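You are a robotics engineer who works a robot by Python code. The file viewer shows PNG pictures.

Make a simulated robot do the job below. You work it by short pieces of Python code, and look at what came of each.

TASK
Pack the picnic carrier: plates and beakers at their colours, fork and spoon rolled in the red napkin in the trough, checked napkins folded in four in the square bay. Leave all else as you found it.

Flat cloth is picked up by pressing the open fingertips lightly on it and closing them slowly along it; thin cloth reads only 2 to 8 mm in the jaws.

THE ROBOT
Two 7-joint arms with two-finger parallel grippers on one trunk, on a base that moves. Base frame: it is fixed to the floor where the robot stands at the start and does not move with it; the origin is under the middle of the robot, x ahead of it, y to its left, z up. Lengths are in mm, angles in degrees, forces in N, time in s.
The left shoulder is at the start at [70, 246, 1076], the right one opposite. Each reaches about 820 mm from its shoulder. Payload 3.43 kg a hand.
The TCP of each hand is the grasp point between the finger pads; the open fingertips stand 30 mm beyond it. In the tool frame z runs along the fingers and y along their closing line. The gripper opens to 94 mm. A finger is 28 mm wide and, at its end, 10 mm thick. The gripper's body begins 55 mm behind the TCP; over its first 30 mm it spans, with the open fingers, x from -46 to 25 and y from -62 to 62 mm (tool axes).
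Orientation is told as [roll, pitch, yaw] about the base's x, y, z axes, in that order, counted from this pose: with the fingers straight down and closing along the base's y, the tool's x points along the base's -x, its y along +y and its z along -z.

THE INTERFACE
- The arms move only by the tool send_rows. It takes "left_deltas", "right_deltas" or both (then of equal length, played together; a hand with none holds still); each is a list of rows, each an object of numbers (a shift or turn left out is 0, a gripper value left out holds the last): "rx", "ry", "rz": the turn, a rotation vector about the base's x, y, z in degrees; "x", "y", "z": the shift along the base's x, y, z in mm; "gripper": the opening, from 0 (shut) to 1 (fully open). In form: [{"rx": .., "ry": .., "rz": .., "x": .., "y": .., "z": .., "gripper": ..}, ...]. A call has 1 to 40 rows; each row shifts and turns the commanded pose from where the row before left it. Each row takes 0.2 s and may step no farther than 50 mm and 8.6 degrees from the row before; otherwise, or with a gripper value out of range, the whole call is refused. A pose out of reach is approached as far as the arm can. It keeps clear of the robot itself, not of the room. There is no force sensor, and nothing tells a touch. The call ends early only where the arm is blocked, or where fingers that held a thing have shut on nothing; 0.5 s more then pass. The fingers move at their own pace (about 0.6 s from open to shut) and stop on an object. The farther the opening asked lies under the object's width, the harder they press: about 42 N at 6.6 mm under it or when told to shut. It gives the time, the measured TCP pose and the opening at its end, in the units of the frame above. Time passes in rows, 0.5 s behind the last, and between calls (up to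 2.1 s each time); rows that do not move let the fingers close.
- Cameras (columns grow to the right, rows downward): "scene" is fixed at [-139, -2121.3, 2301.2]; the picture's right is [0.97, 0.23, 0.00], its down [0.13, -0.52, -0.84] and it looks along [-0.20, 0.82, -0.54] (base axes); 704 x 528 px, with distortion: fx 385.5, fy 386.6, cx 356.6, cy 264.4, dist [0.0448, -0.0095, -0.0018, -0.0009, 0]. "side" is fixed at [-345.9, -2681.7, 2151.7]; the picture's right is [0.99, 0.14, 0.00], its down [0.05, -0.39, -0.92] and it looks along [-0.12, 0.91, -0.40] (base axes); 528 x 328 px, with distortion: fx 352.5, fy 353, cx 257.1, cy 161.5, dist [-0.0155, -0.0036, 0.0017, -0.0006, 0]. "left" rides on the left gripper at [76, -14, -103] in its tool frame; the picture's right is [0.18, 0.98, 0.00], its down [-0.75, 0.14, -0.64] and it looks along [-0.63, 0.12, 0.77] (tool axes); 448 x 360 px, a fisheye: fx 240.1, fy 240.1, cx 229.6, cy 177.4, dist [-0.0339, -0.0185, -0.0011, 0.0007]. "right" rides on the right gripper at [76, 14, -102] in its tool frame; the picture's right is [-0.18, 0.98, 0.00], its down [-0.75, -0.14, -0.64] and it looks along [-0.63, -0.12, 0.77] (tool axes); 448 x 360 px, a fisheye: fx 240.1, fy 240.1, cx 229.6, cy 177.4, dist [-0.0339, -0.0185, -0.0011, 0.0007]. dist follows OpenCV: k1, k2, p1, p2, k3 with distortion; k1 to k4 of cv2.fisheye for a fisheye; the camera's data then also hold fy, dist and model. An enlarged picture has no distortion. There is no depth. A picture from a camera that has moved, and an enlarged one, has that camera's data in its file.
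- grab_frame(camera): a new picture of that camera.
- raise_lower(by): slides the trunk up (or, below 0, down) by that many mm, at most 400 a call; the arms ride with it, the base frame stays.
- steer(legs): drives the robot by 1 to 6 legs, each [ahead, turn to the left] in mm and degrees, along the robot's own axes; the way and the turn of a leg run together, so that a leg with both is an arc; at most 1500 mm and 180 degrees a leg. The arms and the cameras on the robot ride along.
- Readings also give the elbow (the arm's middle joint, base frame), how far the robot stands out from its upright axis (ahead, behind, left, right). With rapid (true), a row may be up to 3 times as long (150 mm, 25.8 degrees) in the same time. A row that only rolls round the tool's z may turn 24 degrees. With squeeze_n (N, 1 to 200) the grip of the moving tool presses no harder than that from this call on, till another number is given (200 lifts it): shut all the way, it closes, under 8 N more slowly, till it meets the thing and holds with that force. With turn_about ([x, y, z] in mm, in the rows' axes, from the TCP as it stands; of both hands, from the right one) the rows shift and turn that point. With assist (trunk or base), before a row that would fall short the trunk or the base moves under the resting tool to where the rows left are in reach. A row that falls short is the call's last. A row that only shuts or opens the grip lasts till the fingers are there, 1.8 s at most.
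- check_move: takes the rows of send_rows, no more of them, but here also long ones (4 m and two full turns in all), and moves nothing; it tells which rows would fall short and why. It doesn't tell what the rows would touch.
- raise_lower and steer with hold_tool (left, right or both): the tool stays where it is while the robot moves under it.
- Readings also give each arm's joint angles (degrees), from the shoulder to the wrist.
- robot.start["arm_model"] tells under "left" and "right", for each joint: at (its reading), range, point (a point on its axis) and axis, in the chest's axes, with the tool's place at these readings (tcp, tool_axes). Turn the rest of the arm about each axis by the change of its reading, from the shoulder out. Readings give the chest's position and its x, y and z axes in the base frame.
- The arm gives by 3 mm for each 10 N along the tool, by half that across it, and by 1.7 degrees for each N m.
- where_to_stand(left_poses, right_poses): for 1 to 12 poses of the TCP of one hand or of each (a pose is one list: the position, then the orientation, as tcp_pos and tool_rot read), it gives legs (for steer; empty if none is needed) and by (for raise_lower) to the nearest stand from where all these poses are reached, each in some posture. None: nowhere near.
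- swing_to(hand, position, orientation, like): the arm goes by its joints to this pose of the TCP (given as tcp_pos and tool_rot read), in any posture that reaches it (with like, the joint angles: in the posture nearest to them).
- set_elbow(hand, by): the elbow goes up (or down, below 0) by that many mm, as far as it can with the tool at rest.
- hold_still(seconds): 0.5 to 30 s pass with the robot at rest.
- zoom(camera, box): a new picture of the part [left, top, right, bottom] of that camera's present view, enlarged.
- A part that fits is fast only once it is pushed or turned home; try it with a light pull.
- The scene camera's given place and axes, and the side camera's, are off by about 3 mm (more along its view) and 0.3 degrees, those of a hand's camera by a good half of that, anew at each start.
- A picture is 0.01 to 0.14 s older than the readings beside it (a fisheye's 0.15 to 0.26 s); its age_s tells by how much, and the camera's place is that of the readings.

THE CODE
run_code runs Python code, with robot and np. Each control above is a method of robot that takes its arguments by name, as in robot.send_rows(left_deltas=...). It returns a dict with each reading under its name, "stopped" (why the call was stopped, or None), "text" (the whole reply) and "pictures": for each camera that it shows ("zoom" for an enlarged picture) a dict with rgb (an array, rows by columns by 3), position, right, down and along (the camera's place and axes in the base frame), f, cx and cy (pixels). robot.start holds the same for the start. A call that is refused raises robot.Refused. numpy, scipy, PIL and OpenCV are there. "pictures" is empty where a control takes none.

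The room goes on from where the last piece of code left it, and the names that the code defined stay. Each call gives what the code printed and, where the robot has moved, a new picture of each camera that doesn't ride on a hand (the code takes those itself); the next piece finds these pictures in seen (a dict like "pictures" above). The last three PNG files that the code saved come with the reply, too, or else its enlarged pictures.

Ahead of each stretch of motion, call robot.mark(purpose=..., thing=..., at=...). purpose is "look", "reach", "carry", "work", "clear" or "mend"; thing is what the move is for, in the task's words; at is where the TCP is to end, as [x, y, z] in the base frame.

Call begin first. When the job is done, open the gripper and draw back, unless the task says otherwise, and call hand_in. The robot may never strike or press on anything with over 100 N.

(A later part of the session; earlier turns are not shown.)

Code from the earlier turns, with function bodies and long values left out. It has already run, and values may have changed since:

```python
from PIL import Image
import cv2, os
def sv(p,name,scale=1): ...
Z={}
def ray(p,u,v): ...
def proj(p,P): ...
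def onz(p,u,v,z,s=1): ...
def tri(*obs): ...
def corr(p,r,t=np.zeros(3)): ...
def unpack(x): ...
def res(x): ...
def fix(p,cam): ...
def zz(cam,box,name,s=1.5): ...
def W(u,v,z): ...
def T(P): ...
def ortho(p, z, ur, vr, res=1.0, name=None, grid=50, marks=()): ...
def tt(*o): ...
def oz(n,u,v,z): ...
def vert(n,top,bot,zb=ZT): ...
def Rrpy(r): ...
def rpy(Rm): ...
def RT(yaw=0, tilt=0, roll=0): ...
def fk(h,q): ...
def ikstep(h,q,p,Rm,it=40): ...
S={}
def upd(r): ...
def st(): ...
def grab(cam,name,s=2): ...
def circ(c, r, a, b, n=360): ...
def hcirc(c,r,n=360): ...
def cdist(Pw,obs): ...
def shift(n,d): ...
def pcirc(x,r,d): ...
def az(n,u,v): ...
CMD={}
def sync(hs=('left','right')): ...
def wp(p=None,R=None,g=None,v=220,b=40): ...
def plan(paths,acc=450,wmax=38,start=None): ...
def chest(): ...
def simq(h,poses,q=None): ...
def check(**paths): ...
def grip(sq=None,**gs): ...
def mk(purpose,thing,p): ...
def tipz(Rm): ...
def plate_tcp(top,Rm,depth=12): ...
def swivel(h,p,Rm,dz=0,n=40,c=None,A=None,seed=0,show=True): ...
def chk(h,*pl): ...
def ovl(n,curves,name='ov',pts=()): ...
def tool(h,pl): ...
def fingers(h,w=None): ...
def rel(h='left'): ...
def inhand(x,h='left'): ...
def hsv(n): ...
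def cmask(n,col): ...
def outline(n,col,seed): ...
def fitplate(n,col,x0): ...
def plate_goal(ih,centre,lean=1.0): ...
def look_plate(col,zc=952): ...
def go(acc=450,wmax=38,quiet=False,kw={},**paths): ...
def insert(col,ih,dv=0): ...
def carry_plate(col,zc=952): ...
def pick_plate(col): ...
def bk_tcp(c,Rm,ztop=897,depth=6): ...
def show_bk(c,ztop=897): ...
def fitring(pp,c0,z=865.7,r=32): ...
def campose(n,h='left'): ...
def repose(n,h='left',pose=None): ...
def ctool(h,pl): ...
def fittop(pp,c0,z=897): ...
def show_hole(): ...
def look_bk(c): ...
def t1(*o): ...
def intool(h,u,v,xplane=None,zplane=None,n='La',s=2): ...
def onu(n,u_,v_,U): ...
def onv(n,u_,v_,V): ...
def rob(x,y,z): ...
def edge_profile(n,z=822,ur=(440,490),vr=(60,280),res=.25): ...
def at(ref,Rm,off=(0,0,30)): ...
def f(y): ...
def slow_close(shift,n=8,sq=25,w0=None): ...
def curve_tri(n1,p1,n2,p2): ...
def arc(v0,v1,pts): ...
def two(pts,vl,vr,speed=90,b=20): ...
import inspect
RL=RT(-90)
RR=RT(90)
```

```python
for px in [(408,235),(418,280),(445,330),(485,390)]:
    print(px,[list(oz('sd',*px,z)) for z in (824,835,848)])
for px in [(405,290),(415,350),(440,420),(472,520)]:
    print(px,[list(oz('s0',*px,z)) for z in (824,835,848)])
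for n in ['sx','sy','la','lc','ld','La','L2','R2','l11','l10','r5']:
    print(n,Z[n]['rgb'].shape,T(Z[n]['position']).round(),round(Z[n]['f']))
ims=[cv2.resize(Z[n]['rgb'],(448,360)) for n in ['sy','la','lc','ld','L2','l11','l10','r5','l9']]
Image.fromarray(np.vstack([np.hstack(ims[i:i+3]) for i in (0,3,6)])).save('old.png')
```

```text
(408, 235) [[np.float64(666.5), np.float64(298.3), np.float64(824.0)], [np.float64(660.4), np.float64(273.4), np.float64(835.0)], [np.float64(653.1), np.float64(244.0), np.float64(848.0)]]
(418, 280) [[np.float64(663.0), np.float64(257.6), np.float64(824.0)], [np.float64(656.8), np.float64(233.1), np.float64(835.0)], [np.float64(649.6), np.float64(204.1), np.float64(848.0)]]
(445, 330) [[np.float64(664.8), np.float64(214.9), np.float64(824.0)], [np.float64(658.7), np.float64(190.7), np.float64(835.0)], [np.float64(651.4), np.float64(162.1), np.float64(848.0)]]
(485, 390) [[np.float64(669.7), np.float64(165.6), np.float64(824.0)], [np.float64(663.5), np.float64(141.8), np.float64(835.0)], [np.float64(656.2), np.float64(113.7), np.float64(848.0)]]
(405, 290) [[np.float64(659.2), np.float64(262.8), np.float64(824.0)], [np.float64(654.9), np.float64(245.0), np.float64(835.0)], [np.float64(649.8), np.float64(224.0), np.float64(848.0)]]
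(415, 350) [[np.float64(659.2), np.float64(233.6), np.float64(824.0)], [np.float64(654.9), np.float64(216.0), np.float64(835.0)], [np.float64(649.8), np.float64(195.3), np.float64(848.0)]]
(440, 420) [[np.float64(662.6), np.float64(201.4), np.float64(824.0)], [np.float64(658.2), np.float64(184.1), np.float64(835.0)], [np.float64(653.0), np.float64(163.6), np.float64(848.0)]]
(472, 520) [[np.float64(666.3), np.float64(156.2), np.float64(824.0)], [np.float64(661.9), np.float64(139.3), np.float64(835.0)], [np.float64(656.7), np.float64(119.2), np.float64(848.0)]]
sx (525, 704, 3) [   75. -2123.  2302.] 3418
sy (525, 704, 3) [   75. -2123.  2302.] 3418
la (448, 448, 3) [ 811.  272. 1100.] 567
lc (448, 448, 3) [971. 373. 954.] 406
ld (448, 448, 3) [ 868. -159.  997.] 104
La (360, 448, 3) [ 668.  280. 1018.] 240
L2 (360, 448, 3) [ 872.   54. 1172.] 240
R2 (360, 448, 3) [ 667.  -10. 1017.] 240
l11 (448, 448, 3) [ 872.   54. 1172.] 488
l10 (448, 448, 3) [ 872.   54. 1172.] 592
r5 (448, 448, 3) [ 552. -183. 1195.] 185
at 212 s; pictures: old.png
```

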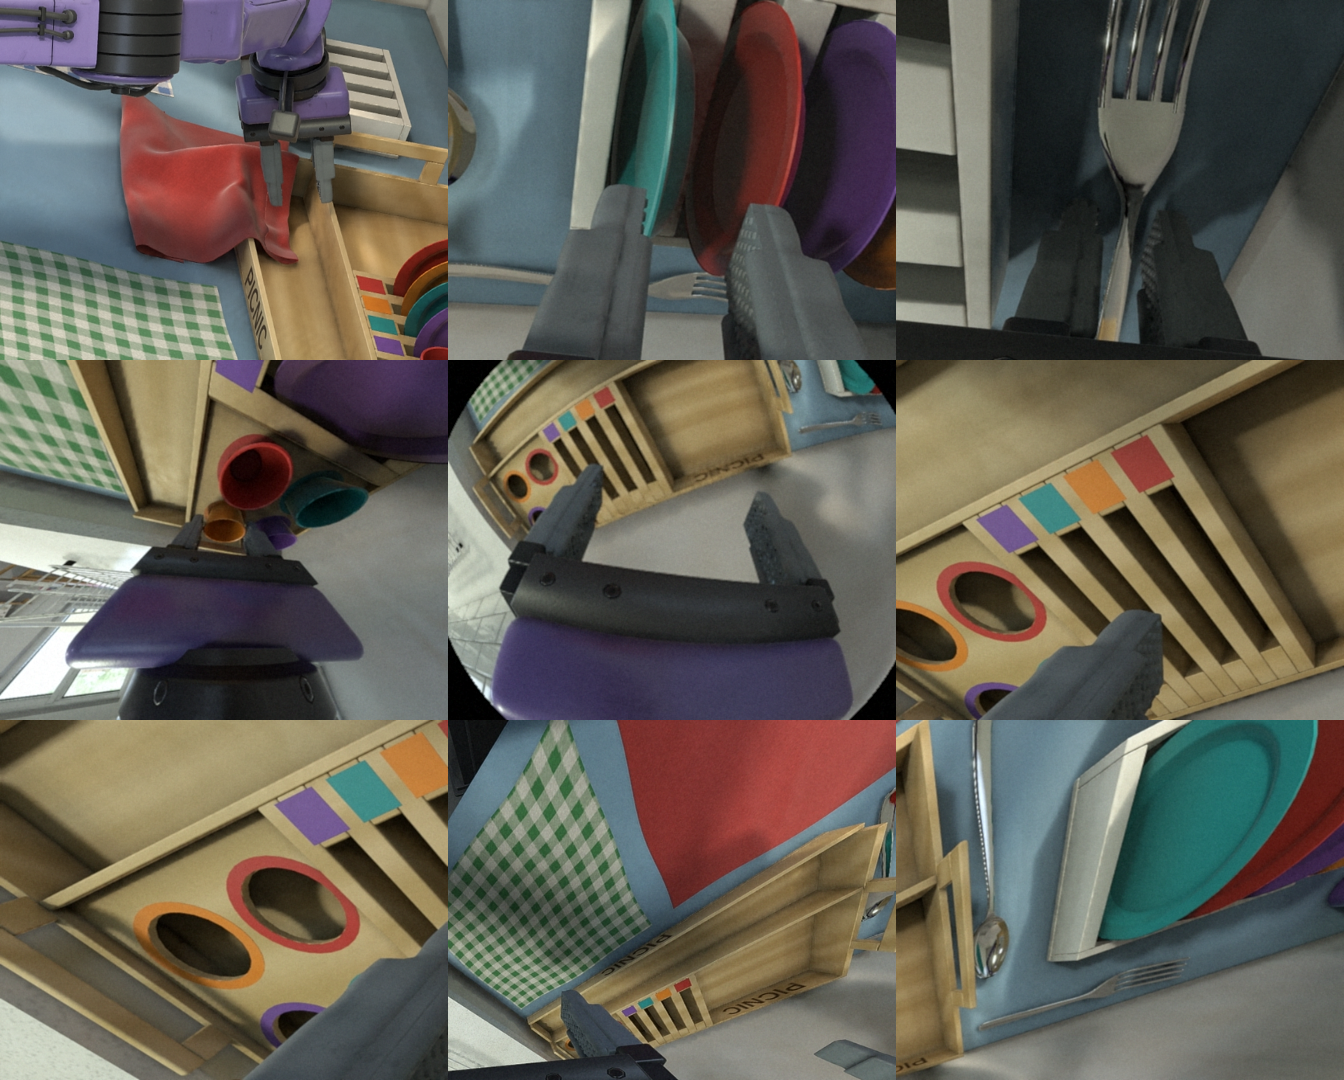

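```python
a=ortho(Z['l9'],820,(960,1046),(200,470),0.25,None,grid=0)
b=ortho(Z['la'],820,(960,1046),(200,470),0.25,None,grid=0)
c=ortho(Z['l9m'],820,(960,1046),(200,470),0.25,None,grid=0)
im=np.vstack([a,b,c]).copy()
for v in range(200,470,20):
    x=int((470-v)/.25); cv2.putText(im,str(v),(x-12,12),0,.4,(255,255,0),1); cv2.line(im,(x,14),(x,24),(255,255,0),1)
Image.fromarray(im).save('old.png')
print(T(Z['l9']['position']),T(Z['l9m']['position']))
for tl,v in [(0,150),(6,150),(10,150),(0,140)]:
    Rr=RT(90,tl)
    print(tl,v); 
    check(left=[wp((670,262,872),RL),wp((671,262,866),RL)],right=[wp(at((676,v,860),Rr),Rr),wp(at((676,v,822),Rr),Rr)])
```

```text
[ 871.64   54.4  1172.5 ] [ 871.64   51.4  1172.5 ]
0 150
left rows 5 qmin [106.  43.  52.  97. -60. -76. -25.] qmax [109.  44.  52.  99. -58. -74. -24.] err 0.0 elbow v 451.0 454.0 z 1204.0
right rows 5 qmin [ 89. -12.  67.  53. -52. -87.   1.] qmax [ 97.   1.  68.  73. -49. -83.   5.] err 0.1 elbow v -197.0 -132.0 z 1142.0
every row is in reach
6 150
left rows 5 qmin [106.  43.  52.  97. -60. -76. -25.] qmax [109.  44.  52.  99. -58. -74. -24.] err 0.0 elbow v 451.0 454.0 z 1204.0
right rows 5 qmin [ 89.  -7.  67.  60. -55. -82.  -1.] qmax [ 97.   2.  70.  73. -52. -78.   5.] err 0.1 elbow v -201.0 -158.0 z 1143.0
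every row is in reach
10 150
left rows 5 qmin [106.  43.  52.  97. -60. -76. -25.] qmax [109.  44.  52.  99. -58. -74. -24.] err 0.0 elbow v 451.0 454.0 z 1204.0
right rows 5 qmin [ 89.  -3.  67.  64. -57. -82.  -2.] qmax [ 97.   2.  71.  74. -53. -73.   5.] err 0.1 elbow v -203.0 -175.0 z 1141.0
every row is in reach
0 140
left rows 5 qmin [106.  43.  52.  97. -60. -76. -25.] qmax [109.  44.  52.  99. -58. -74. -24.] err 0.0 elbow v 451.0 454.0 z 1204.0
right rows 5 qmin [ 90. -10.  67.  56. -52. -86.   2.] qmax [ 97.   1.  68.  73. -50. -83.   5.] err 0.2 elbow v -198.0 -142.0 z 1146.0
every row is in reach
at 212 s; pictures: scene, side, old.png
```

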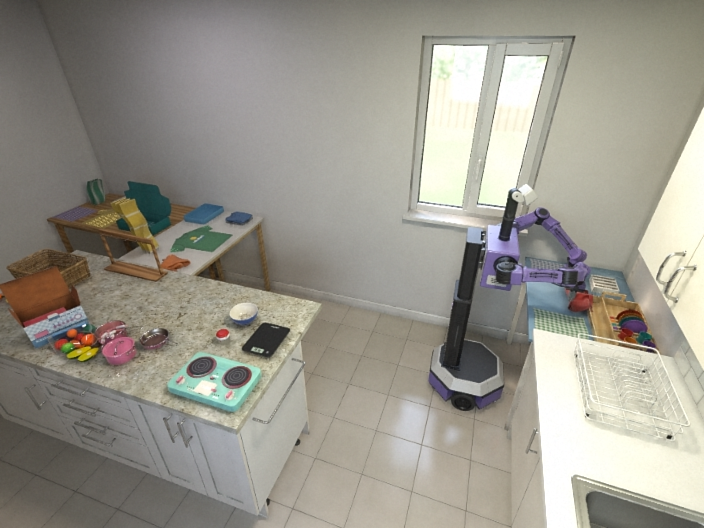

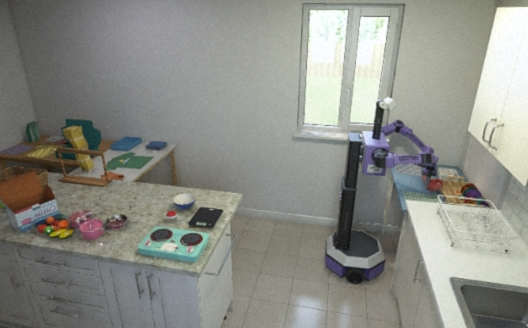

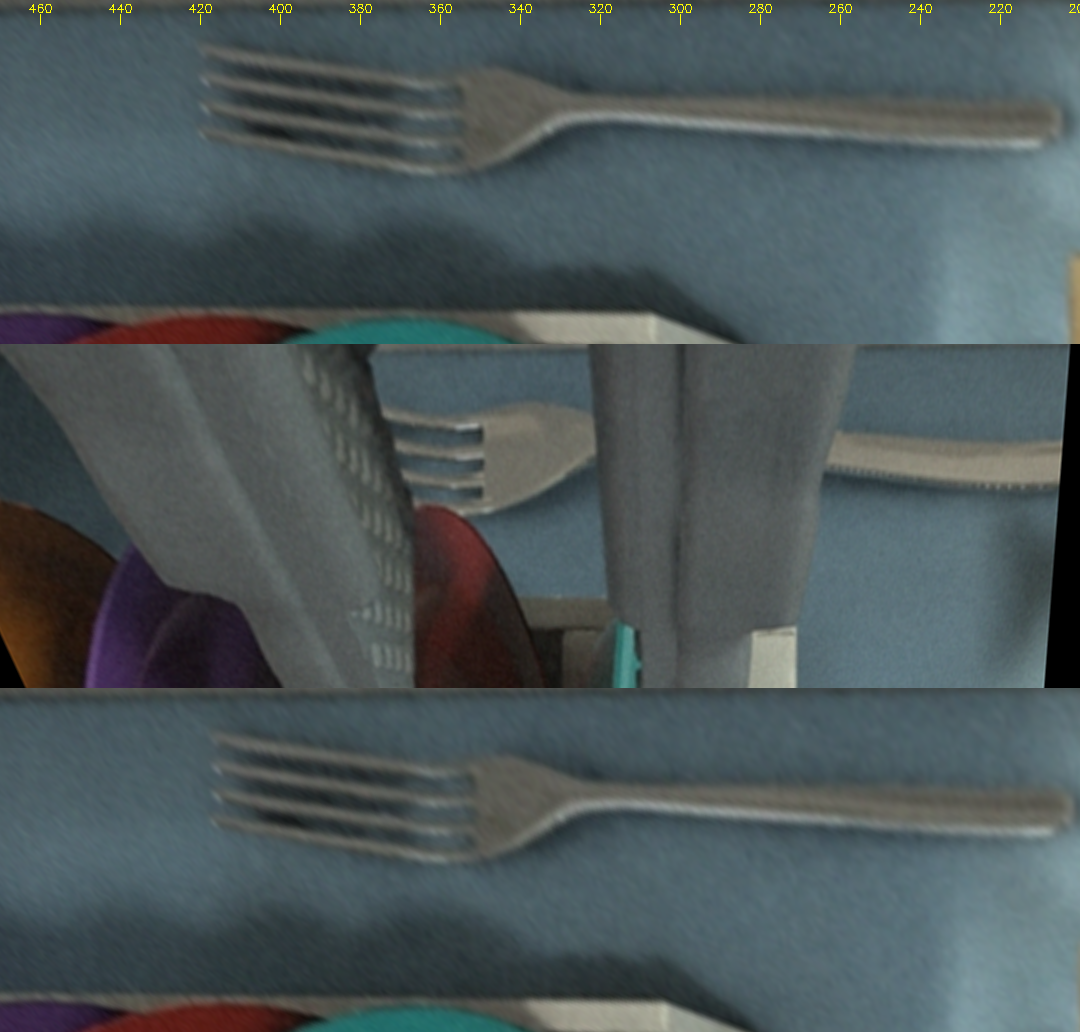

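```python
R6=RT(90,6)
mk('mend','fork and spoon in the red napkin',(678,145,851.6))
pl=[wp((671,262,868),RL,v=40)]
pr=[wp((674,85,868),RR,v=40)]
go(left=pl,right=pr)
pr=[wp((675,85,869),RR,30,v=10,b=0),wp((676,88,884),RR,46,v=60,b=10),wp(at((678,146,858),R6),R6,46,v=100,b=12),wp(at((678,148,840),R6),R6,46,v=50)]
check(right=pr)
go(right=pr)
zz('scene',[555,270,625,325],'s0')
zz('side',[408,170,444,196],'sd')
grab('right','R0')
```

```text
left at [672.3 261.9 866.6] err [ 1.3 -0.1 -1.4] w 2.6 elb [ 436.  450. 1205.] q [107, 43, 52, 97, -59, -74, -25] cz 1156.6
right at [673.4  84.6 867.8] err [-0.6 -0.4 -0.2] w 1.9 elb [ 540. -202. 1173.] q [96, 2, 66, 73, -54, -82, 4] cz 1156.6
right rows 8 qmin [ 92.  -6.  66.  62. -53. -83.   0.] qmax [ 97.   2.  70.  72. -52. -79.   4.] err 0.2 elbow v -201.0 -163.0 z 1154.0
every row is in reach
right at [677.4 144.7 869. ] err [-0.6 -0.2 -0.8] w 46.1 elb [ 533. -162. 1155.] q [91, -6, 69, 62, -53, -79, 0] cz 1158.4
at 215 s; pictures: scene, side, s0.png, sd.png, R0.png
```

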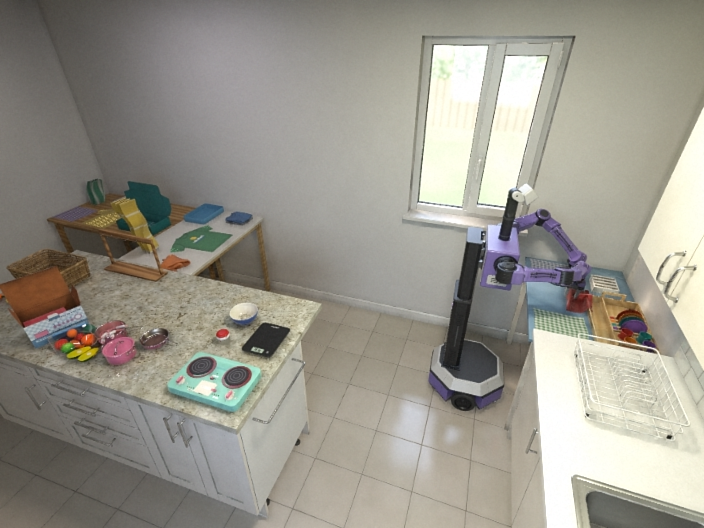

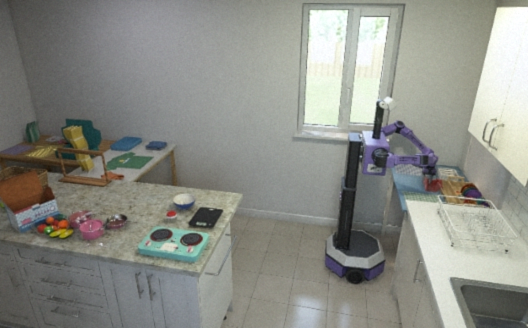

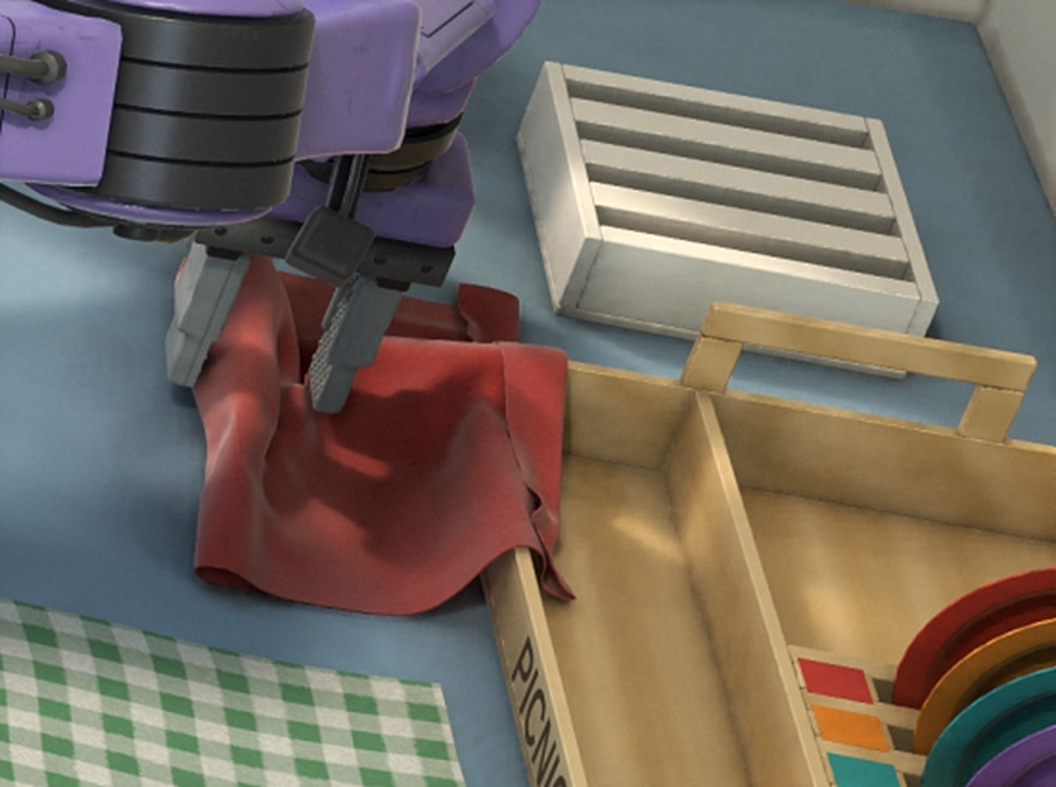

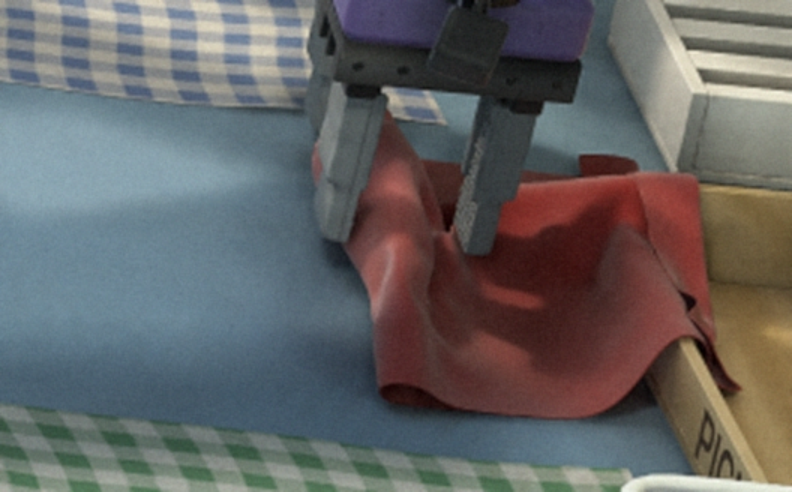

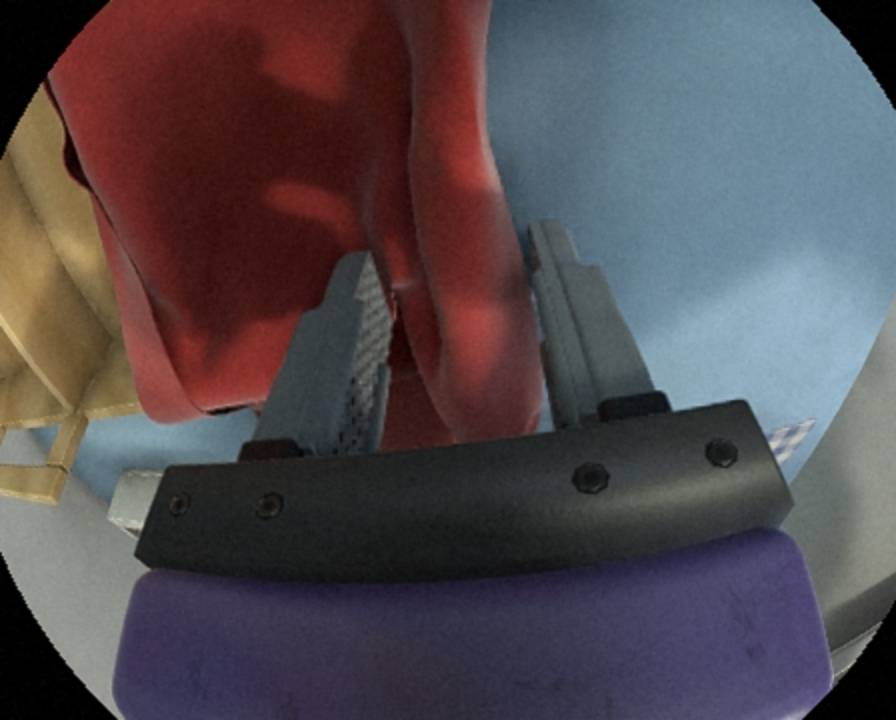

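```python
repose('R0','right',(np.array(S['right_tcp_pos']),Rrpy(S['right_tool_rot'])))
ortho(Z['R0'],832,(620,760),(40,240),0.25,'ob',grid=20)
zz('right',[170,80,290,225],'rb',2)
zz('scene',[562,286,588,310],'s0')
```

```text
at 215 s; pictures: ob.png, rb.png, s0.png
```

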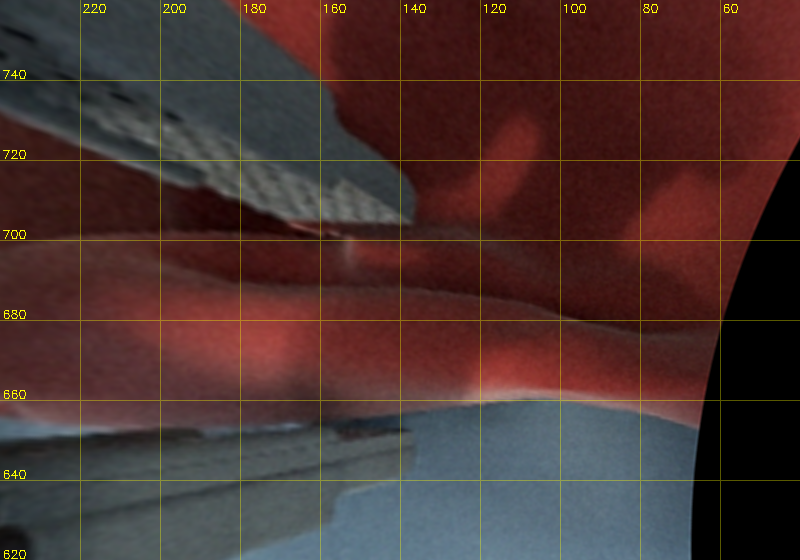

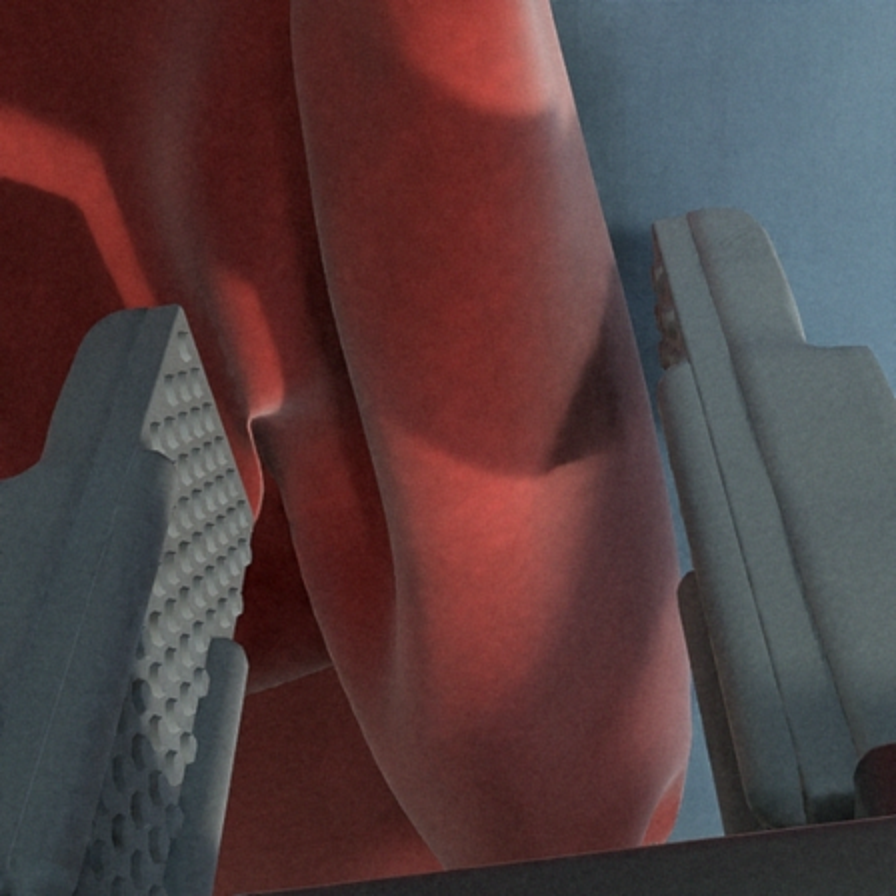

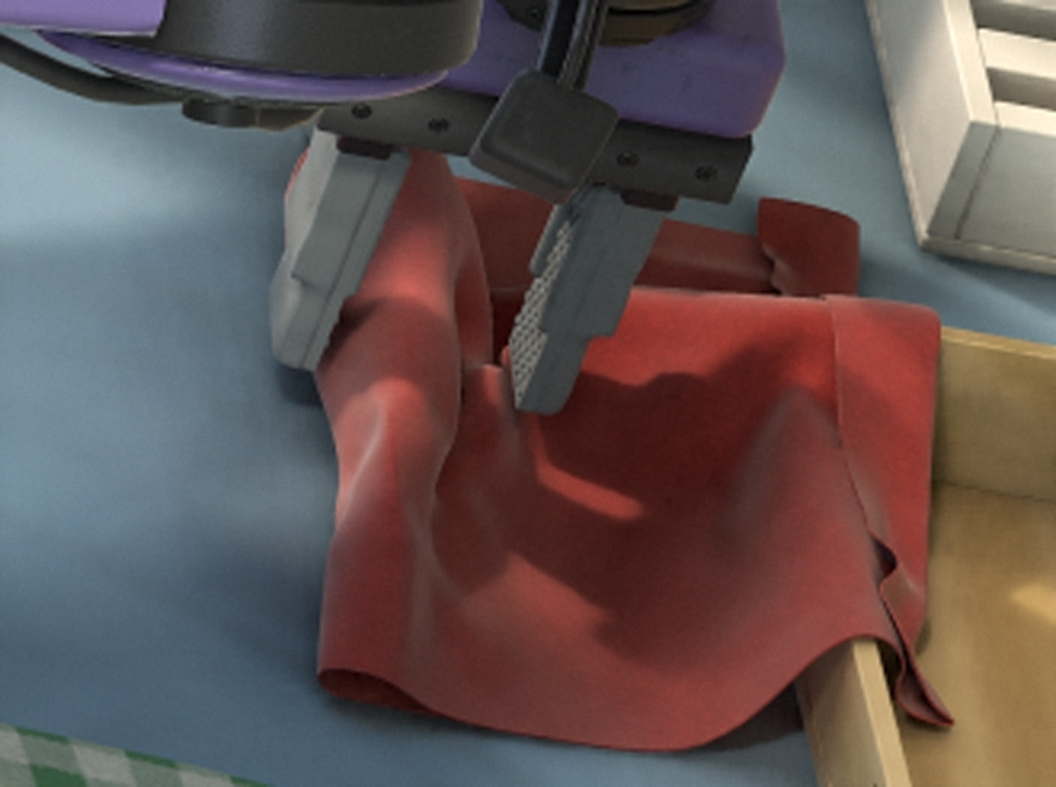

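```python
pr=[wp(at((684,148,837),R6),R6,60,v=20,b=2),wp(at((684,148,822.0),R6),R6,60,v=30)]
go(right=pr)
zz('right',[160,70,310,225],'rb',2)
zz('scene',[562,286,588,310],'s0')
zz('side',[408,170,444,196],'sd')
```

```text
right at [683.6 144.2 852.3] err [-0.4 -0.7  0.5] w 60.2 elb [ 531. -156. 1144.] q [89, -7, 68, 58, -54, -78, -2] cz 1158.5
at 217 s; pictures: scene, side, rb.png, s0.png, sd.png
```

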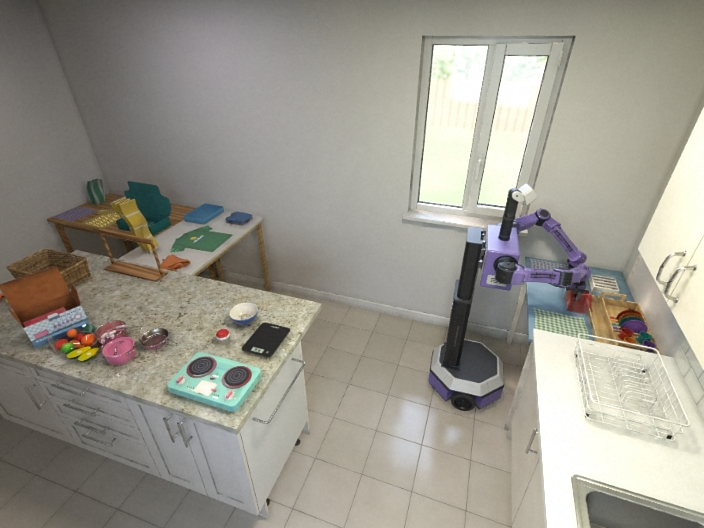

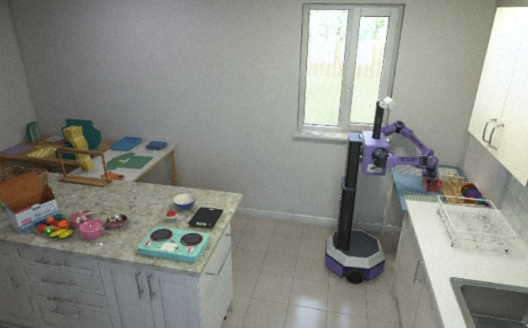

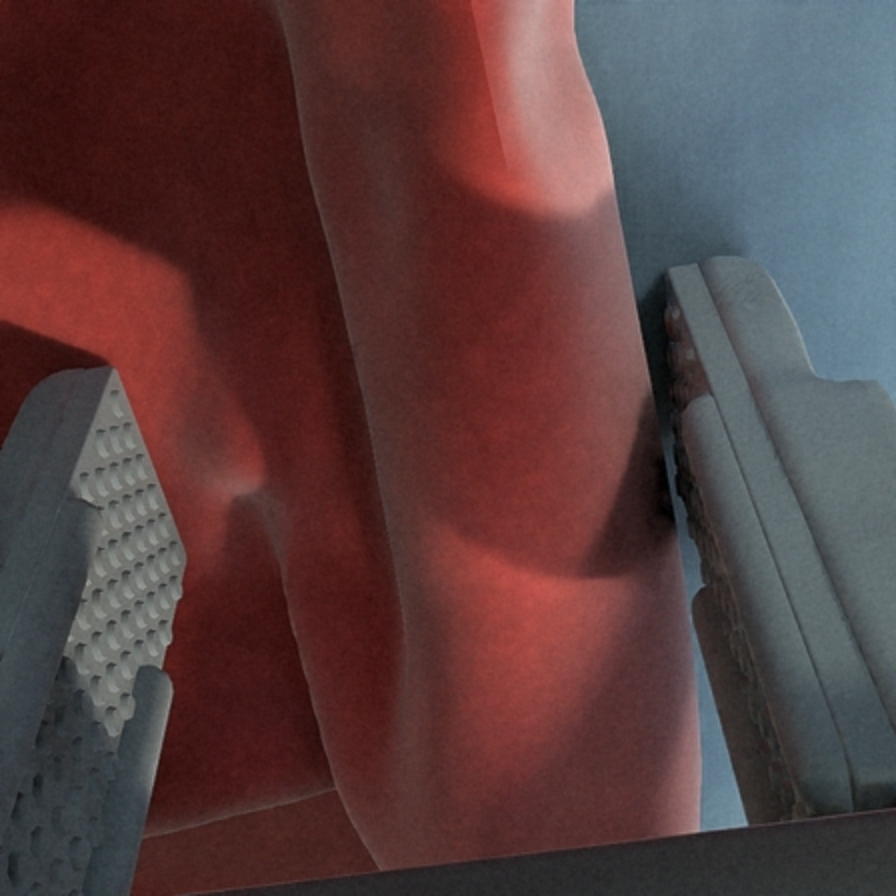

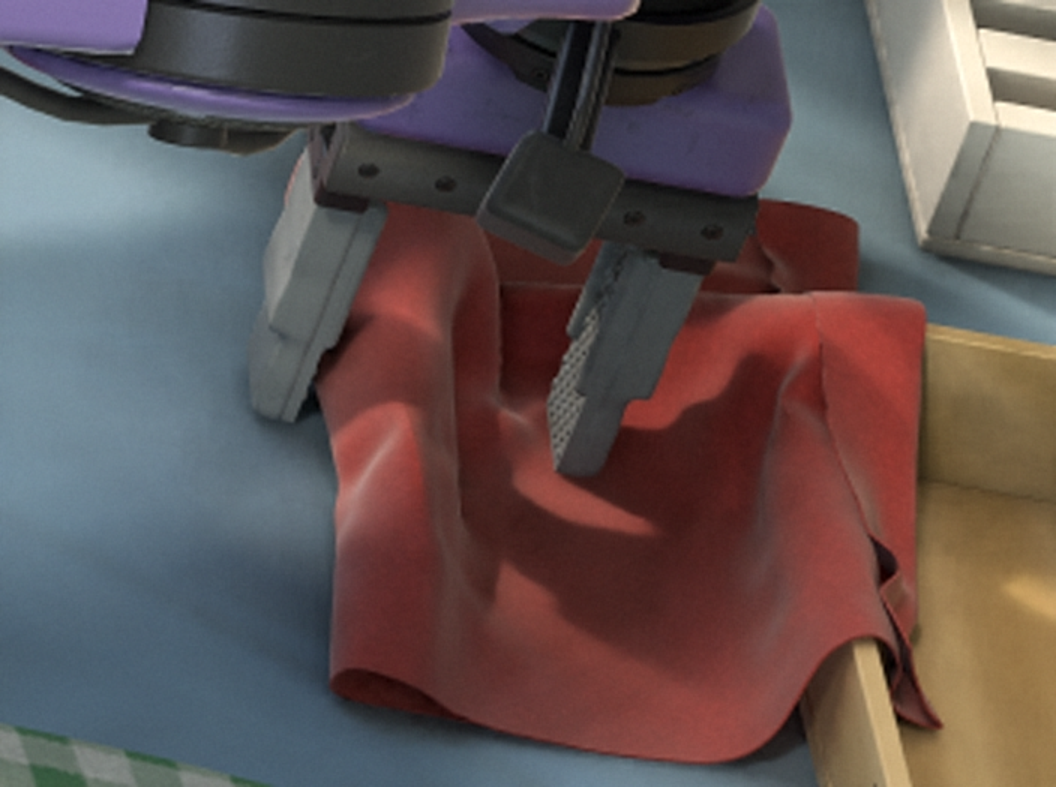

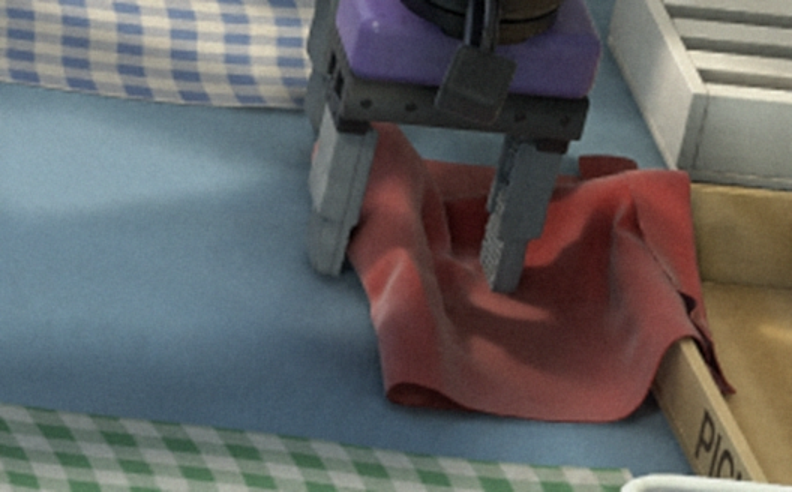

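```python
rows=[]
prof=[(-1,2.0,53),(-1,0.5,46),(-1,0,39),(-1,-1.5,33),(0,-1.2,27),(0,0,21),(0,0,15),(0,0,9),(0,0,3),(0,0,0),(0,0,0),(0,0,0)]
tot=np.zeros(3)
for du,dz,g in prof:
    d=W(du,0,dz); tot+=d; rows.append(dict(x=d[0],y=d[1],z=d[2],gripper=g/94.1))
r=upd(robot.send_rows(right_deltas=rows,squeeze_n=30)); CMD['right']=(CMD['right'][0]+tot,CMD['right'][1],0.)
st()
zz('right',[160,70,310,225],'rb',2)
zz('scene',[562,286,588,310],'s0')
zz('side',[408,170,444,196],'sd')
```

```text
left T [671.9 261.6 866.5] rot [0.0, 0.0, -95.5] w 2.6 elb [ 436.  450. 1204.] q [107, 43, 52, 97, -59, -74, -25]
right T [679.3 144.4 852.6] rot [-0.2, -5.9, 84.6] w 9.0 elb [ 532. -160. 1143.] q [90, -6, 68, 60, -55, -78, -1]
base [167.   7.] 3.1 chest z 1155.6 t 220.4 stopped None
at 220 s; pictures: scene, side, rb.png, s0.png, sd.png
```

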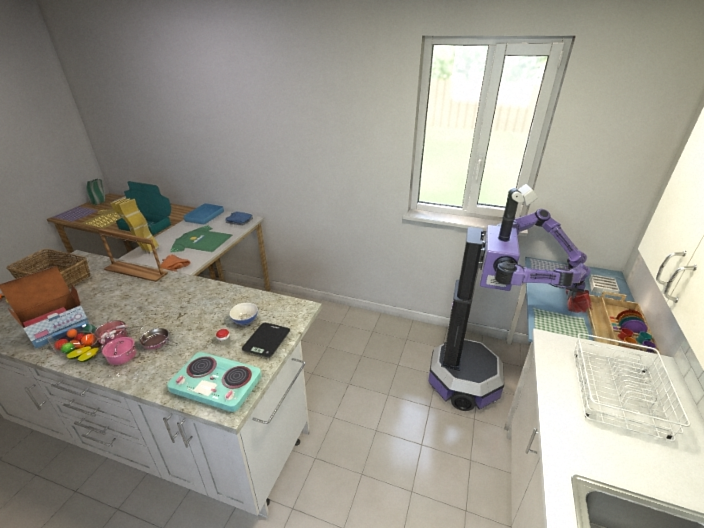

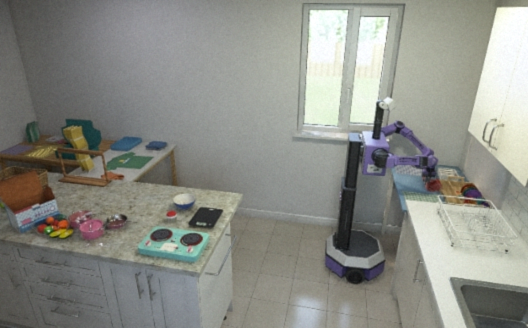

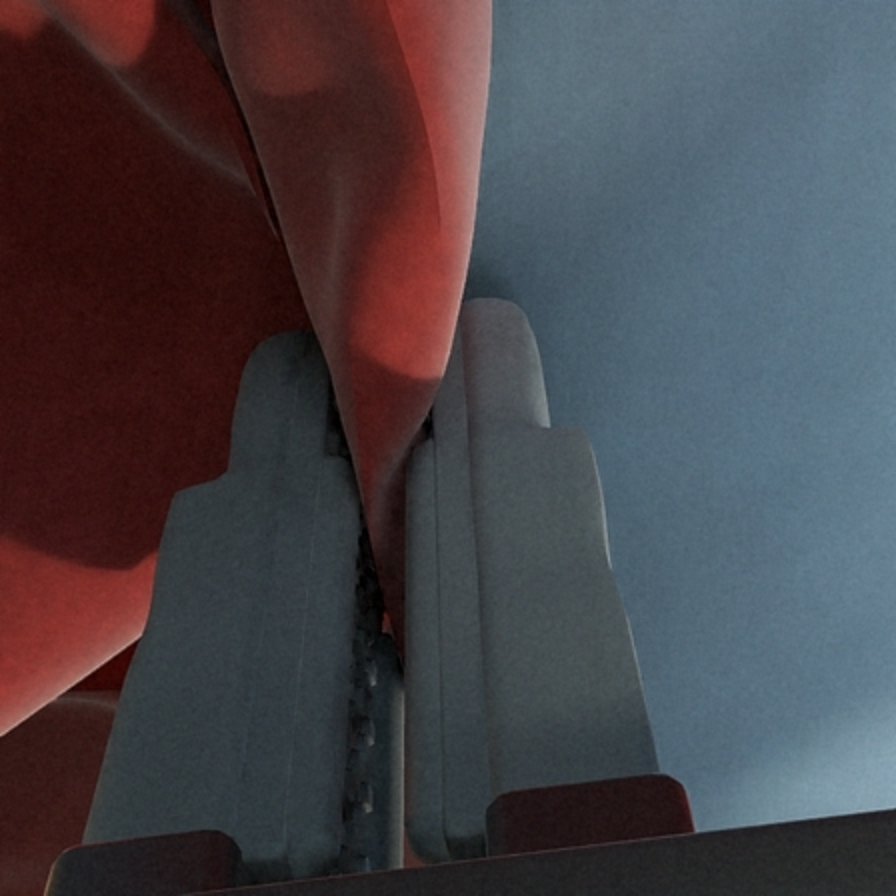

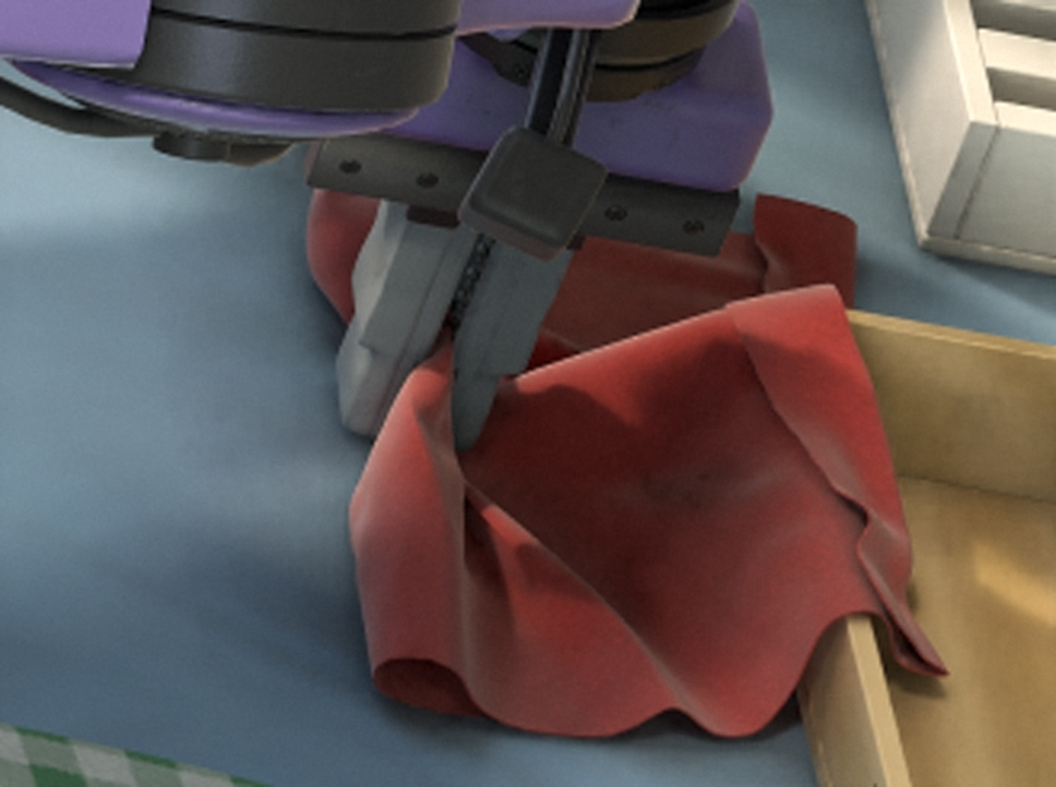

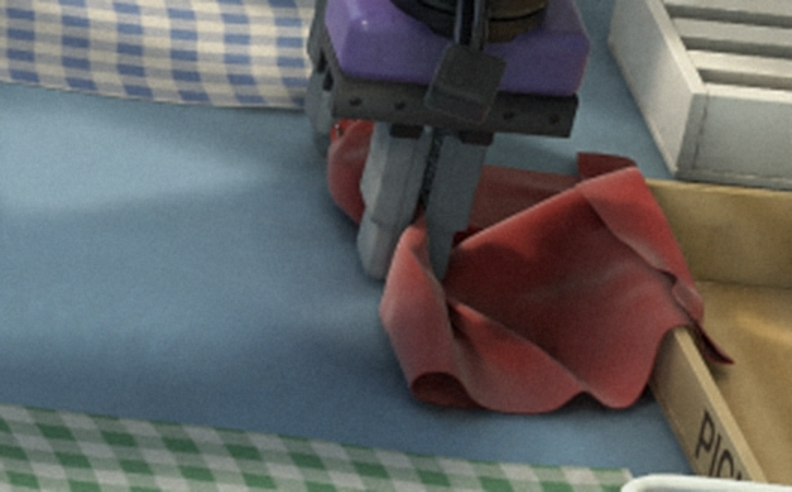

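```python
zz('side',[418,172,430,180],'sd')
zz('left',[185,95,295,185],'lb',2)
grab('right','R0')
```

```text
at 220 s; pictures: sd.png, lb.png, R0.png
```

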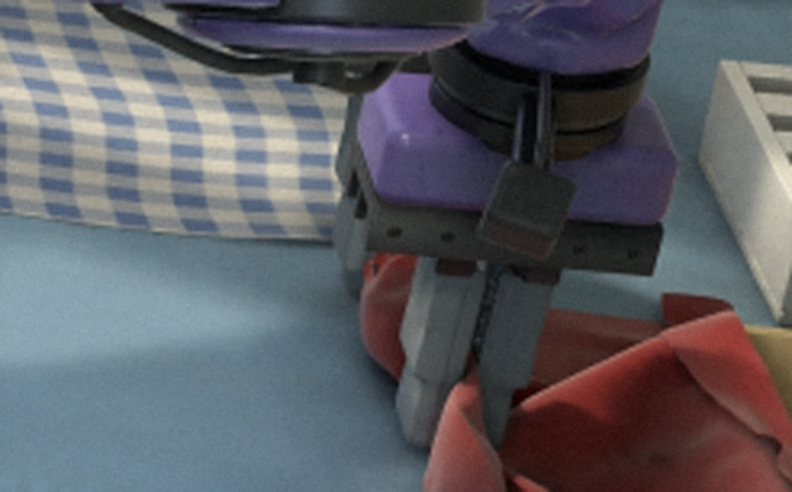

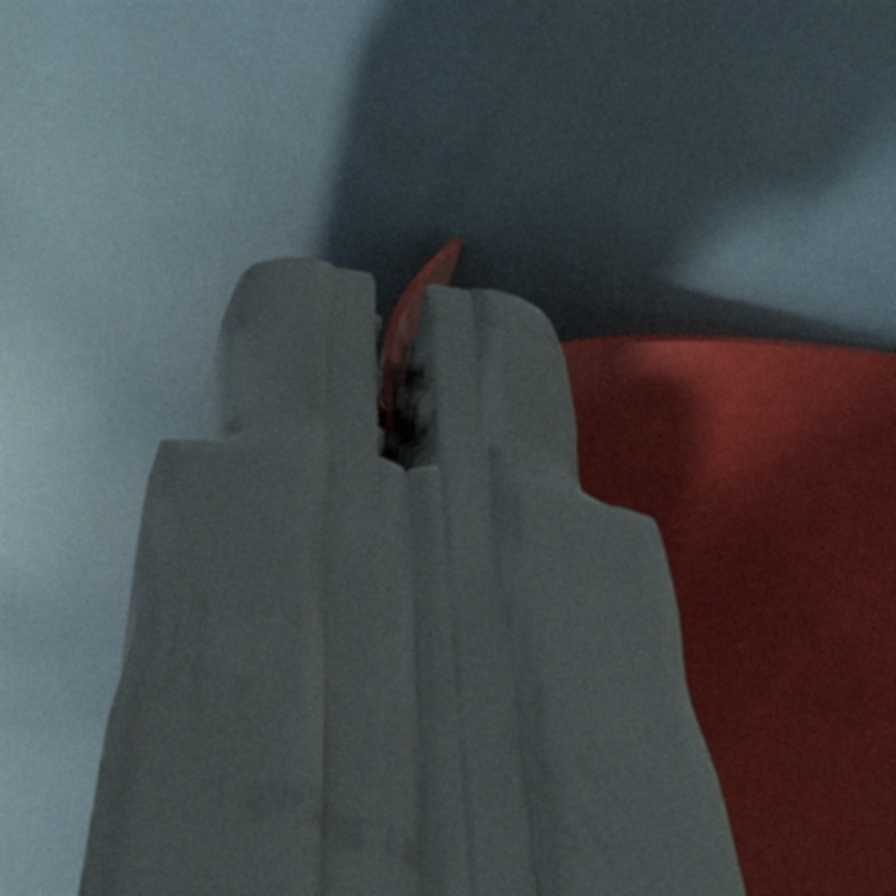

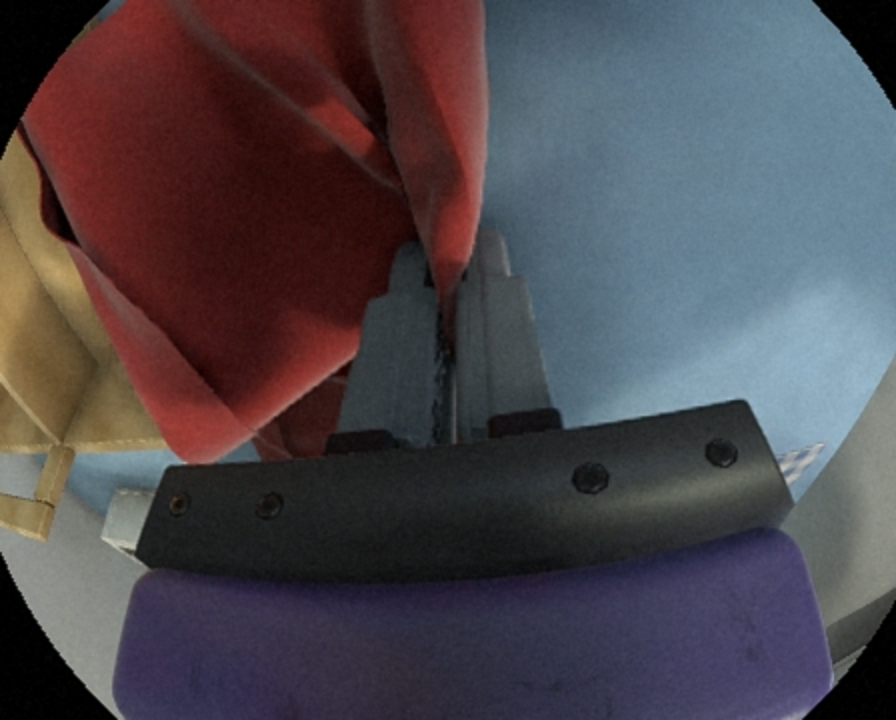

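```python
mk('work','roll fork and spoon in the red napkin',(665,145,888))
l0,r0=rel('left'),rel('right')
pl=[wp(l0+[-1,0,18],RL,v=45,b=8),wp(l0+[-15,0,35],RL,v=45)]
pr=[wp(r0+[-1,0,19],R6,v=45,b=8),wp(r0+[-15,0,37],R6,v=45)]
go(left=pl,right=pr)
zz('scene',[560,282,592,310],'s0')
zz('side',[408,170,444,196],'sd')
zz('left',[185,85,295,185],'lb',2)
```

```text
left at [657.4 261.2 901.5] err [ 1.4 -0.8 -1.5] w 2.6 elb [ 420.  461. 1220.] q [112, 46, 53, 102, -57, -79, -22] cz 1156.5
right at [664.3 143.9 887.8] err [-0.7 -1.  -0.8] w 9.0 elb [ 535. -171. 1172.] q [95, -4, 69, 67, -52, -79, 3] cz 1156.5
at 223 s; pictures: scene, side, s0.png, sd.png, lb.png
```

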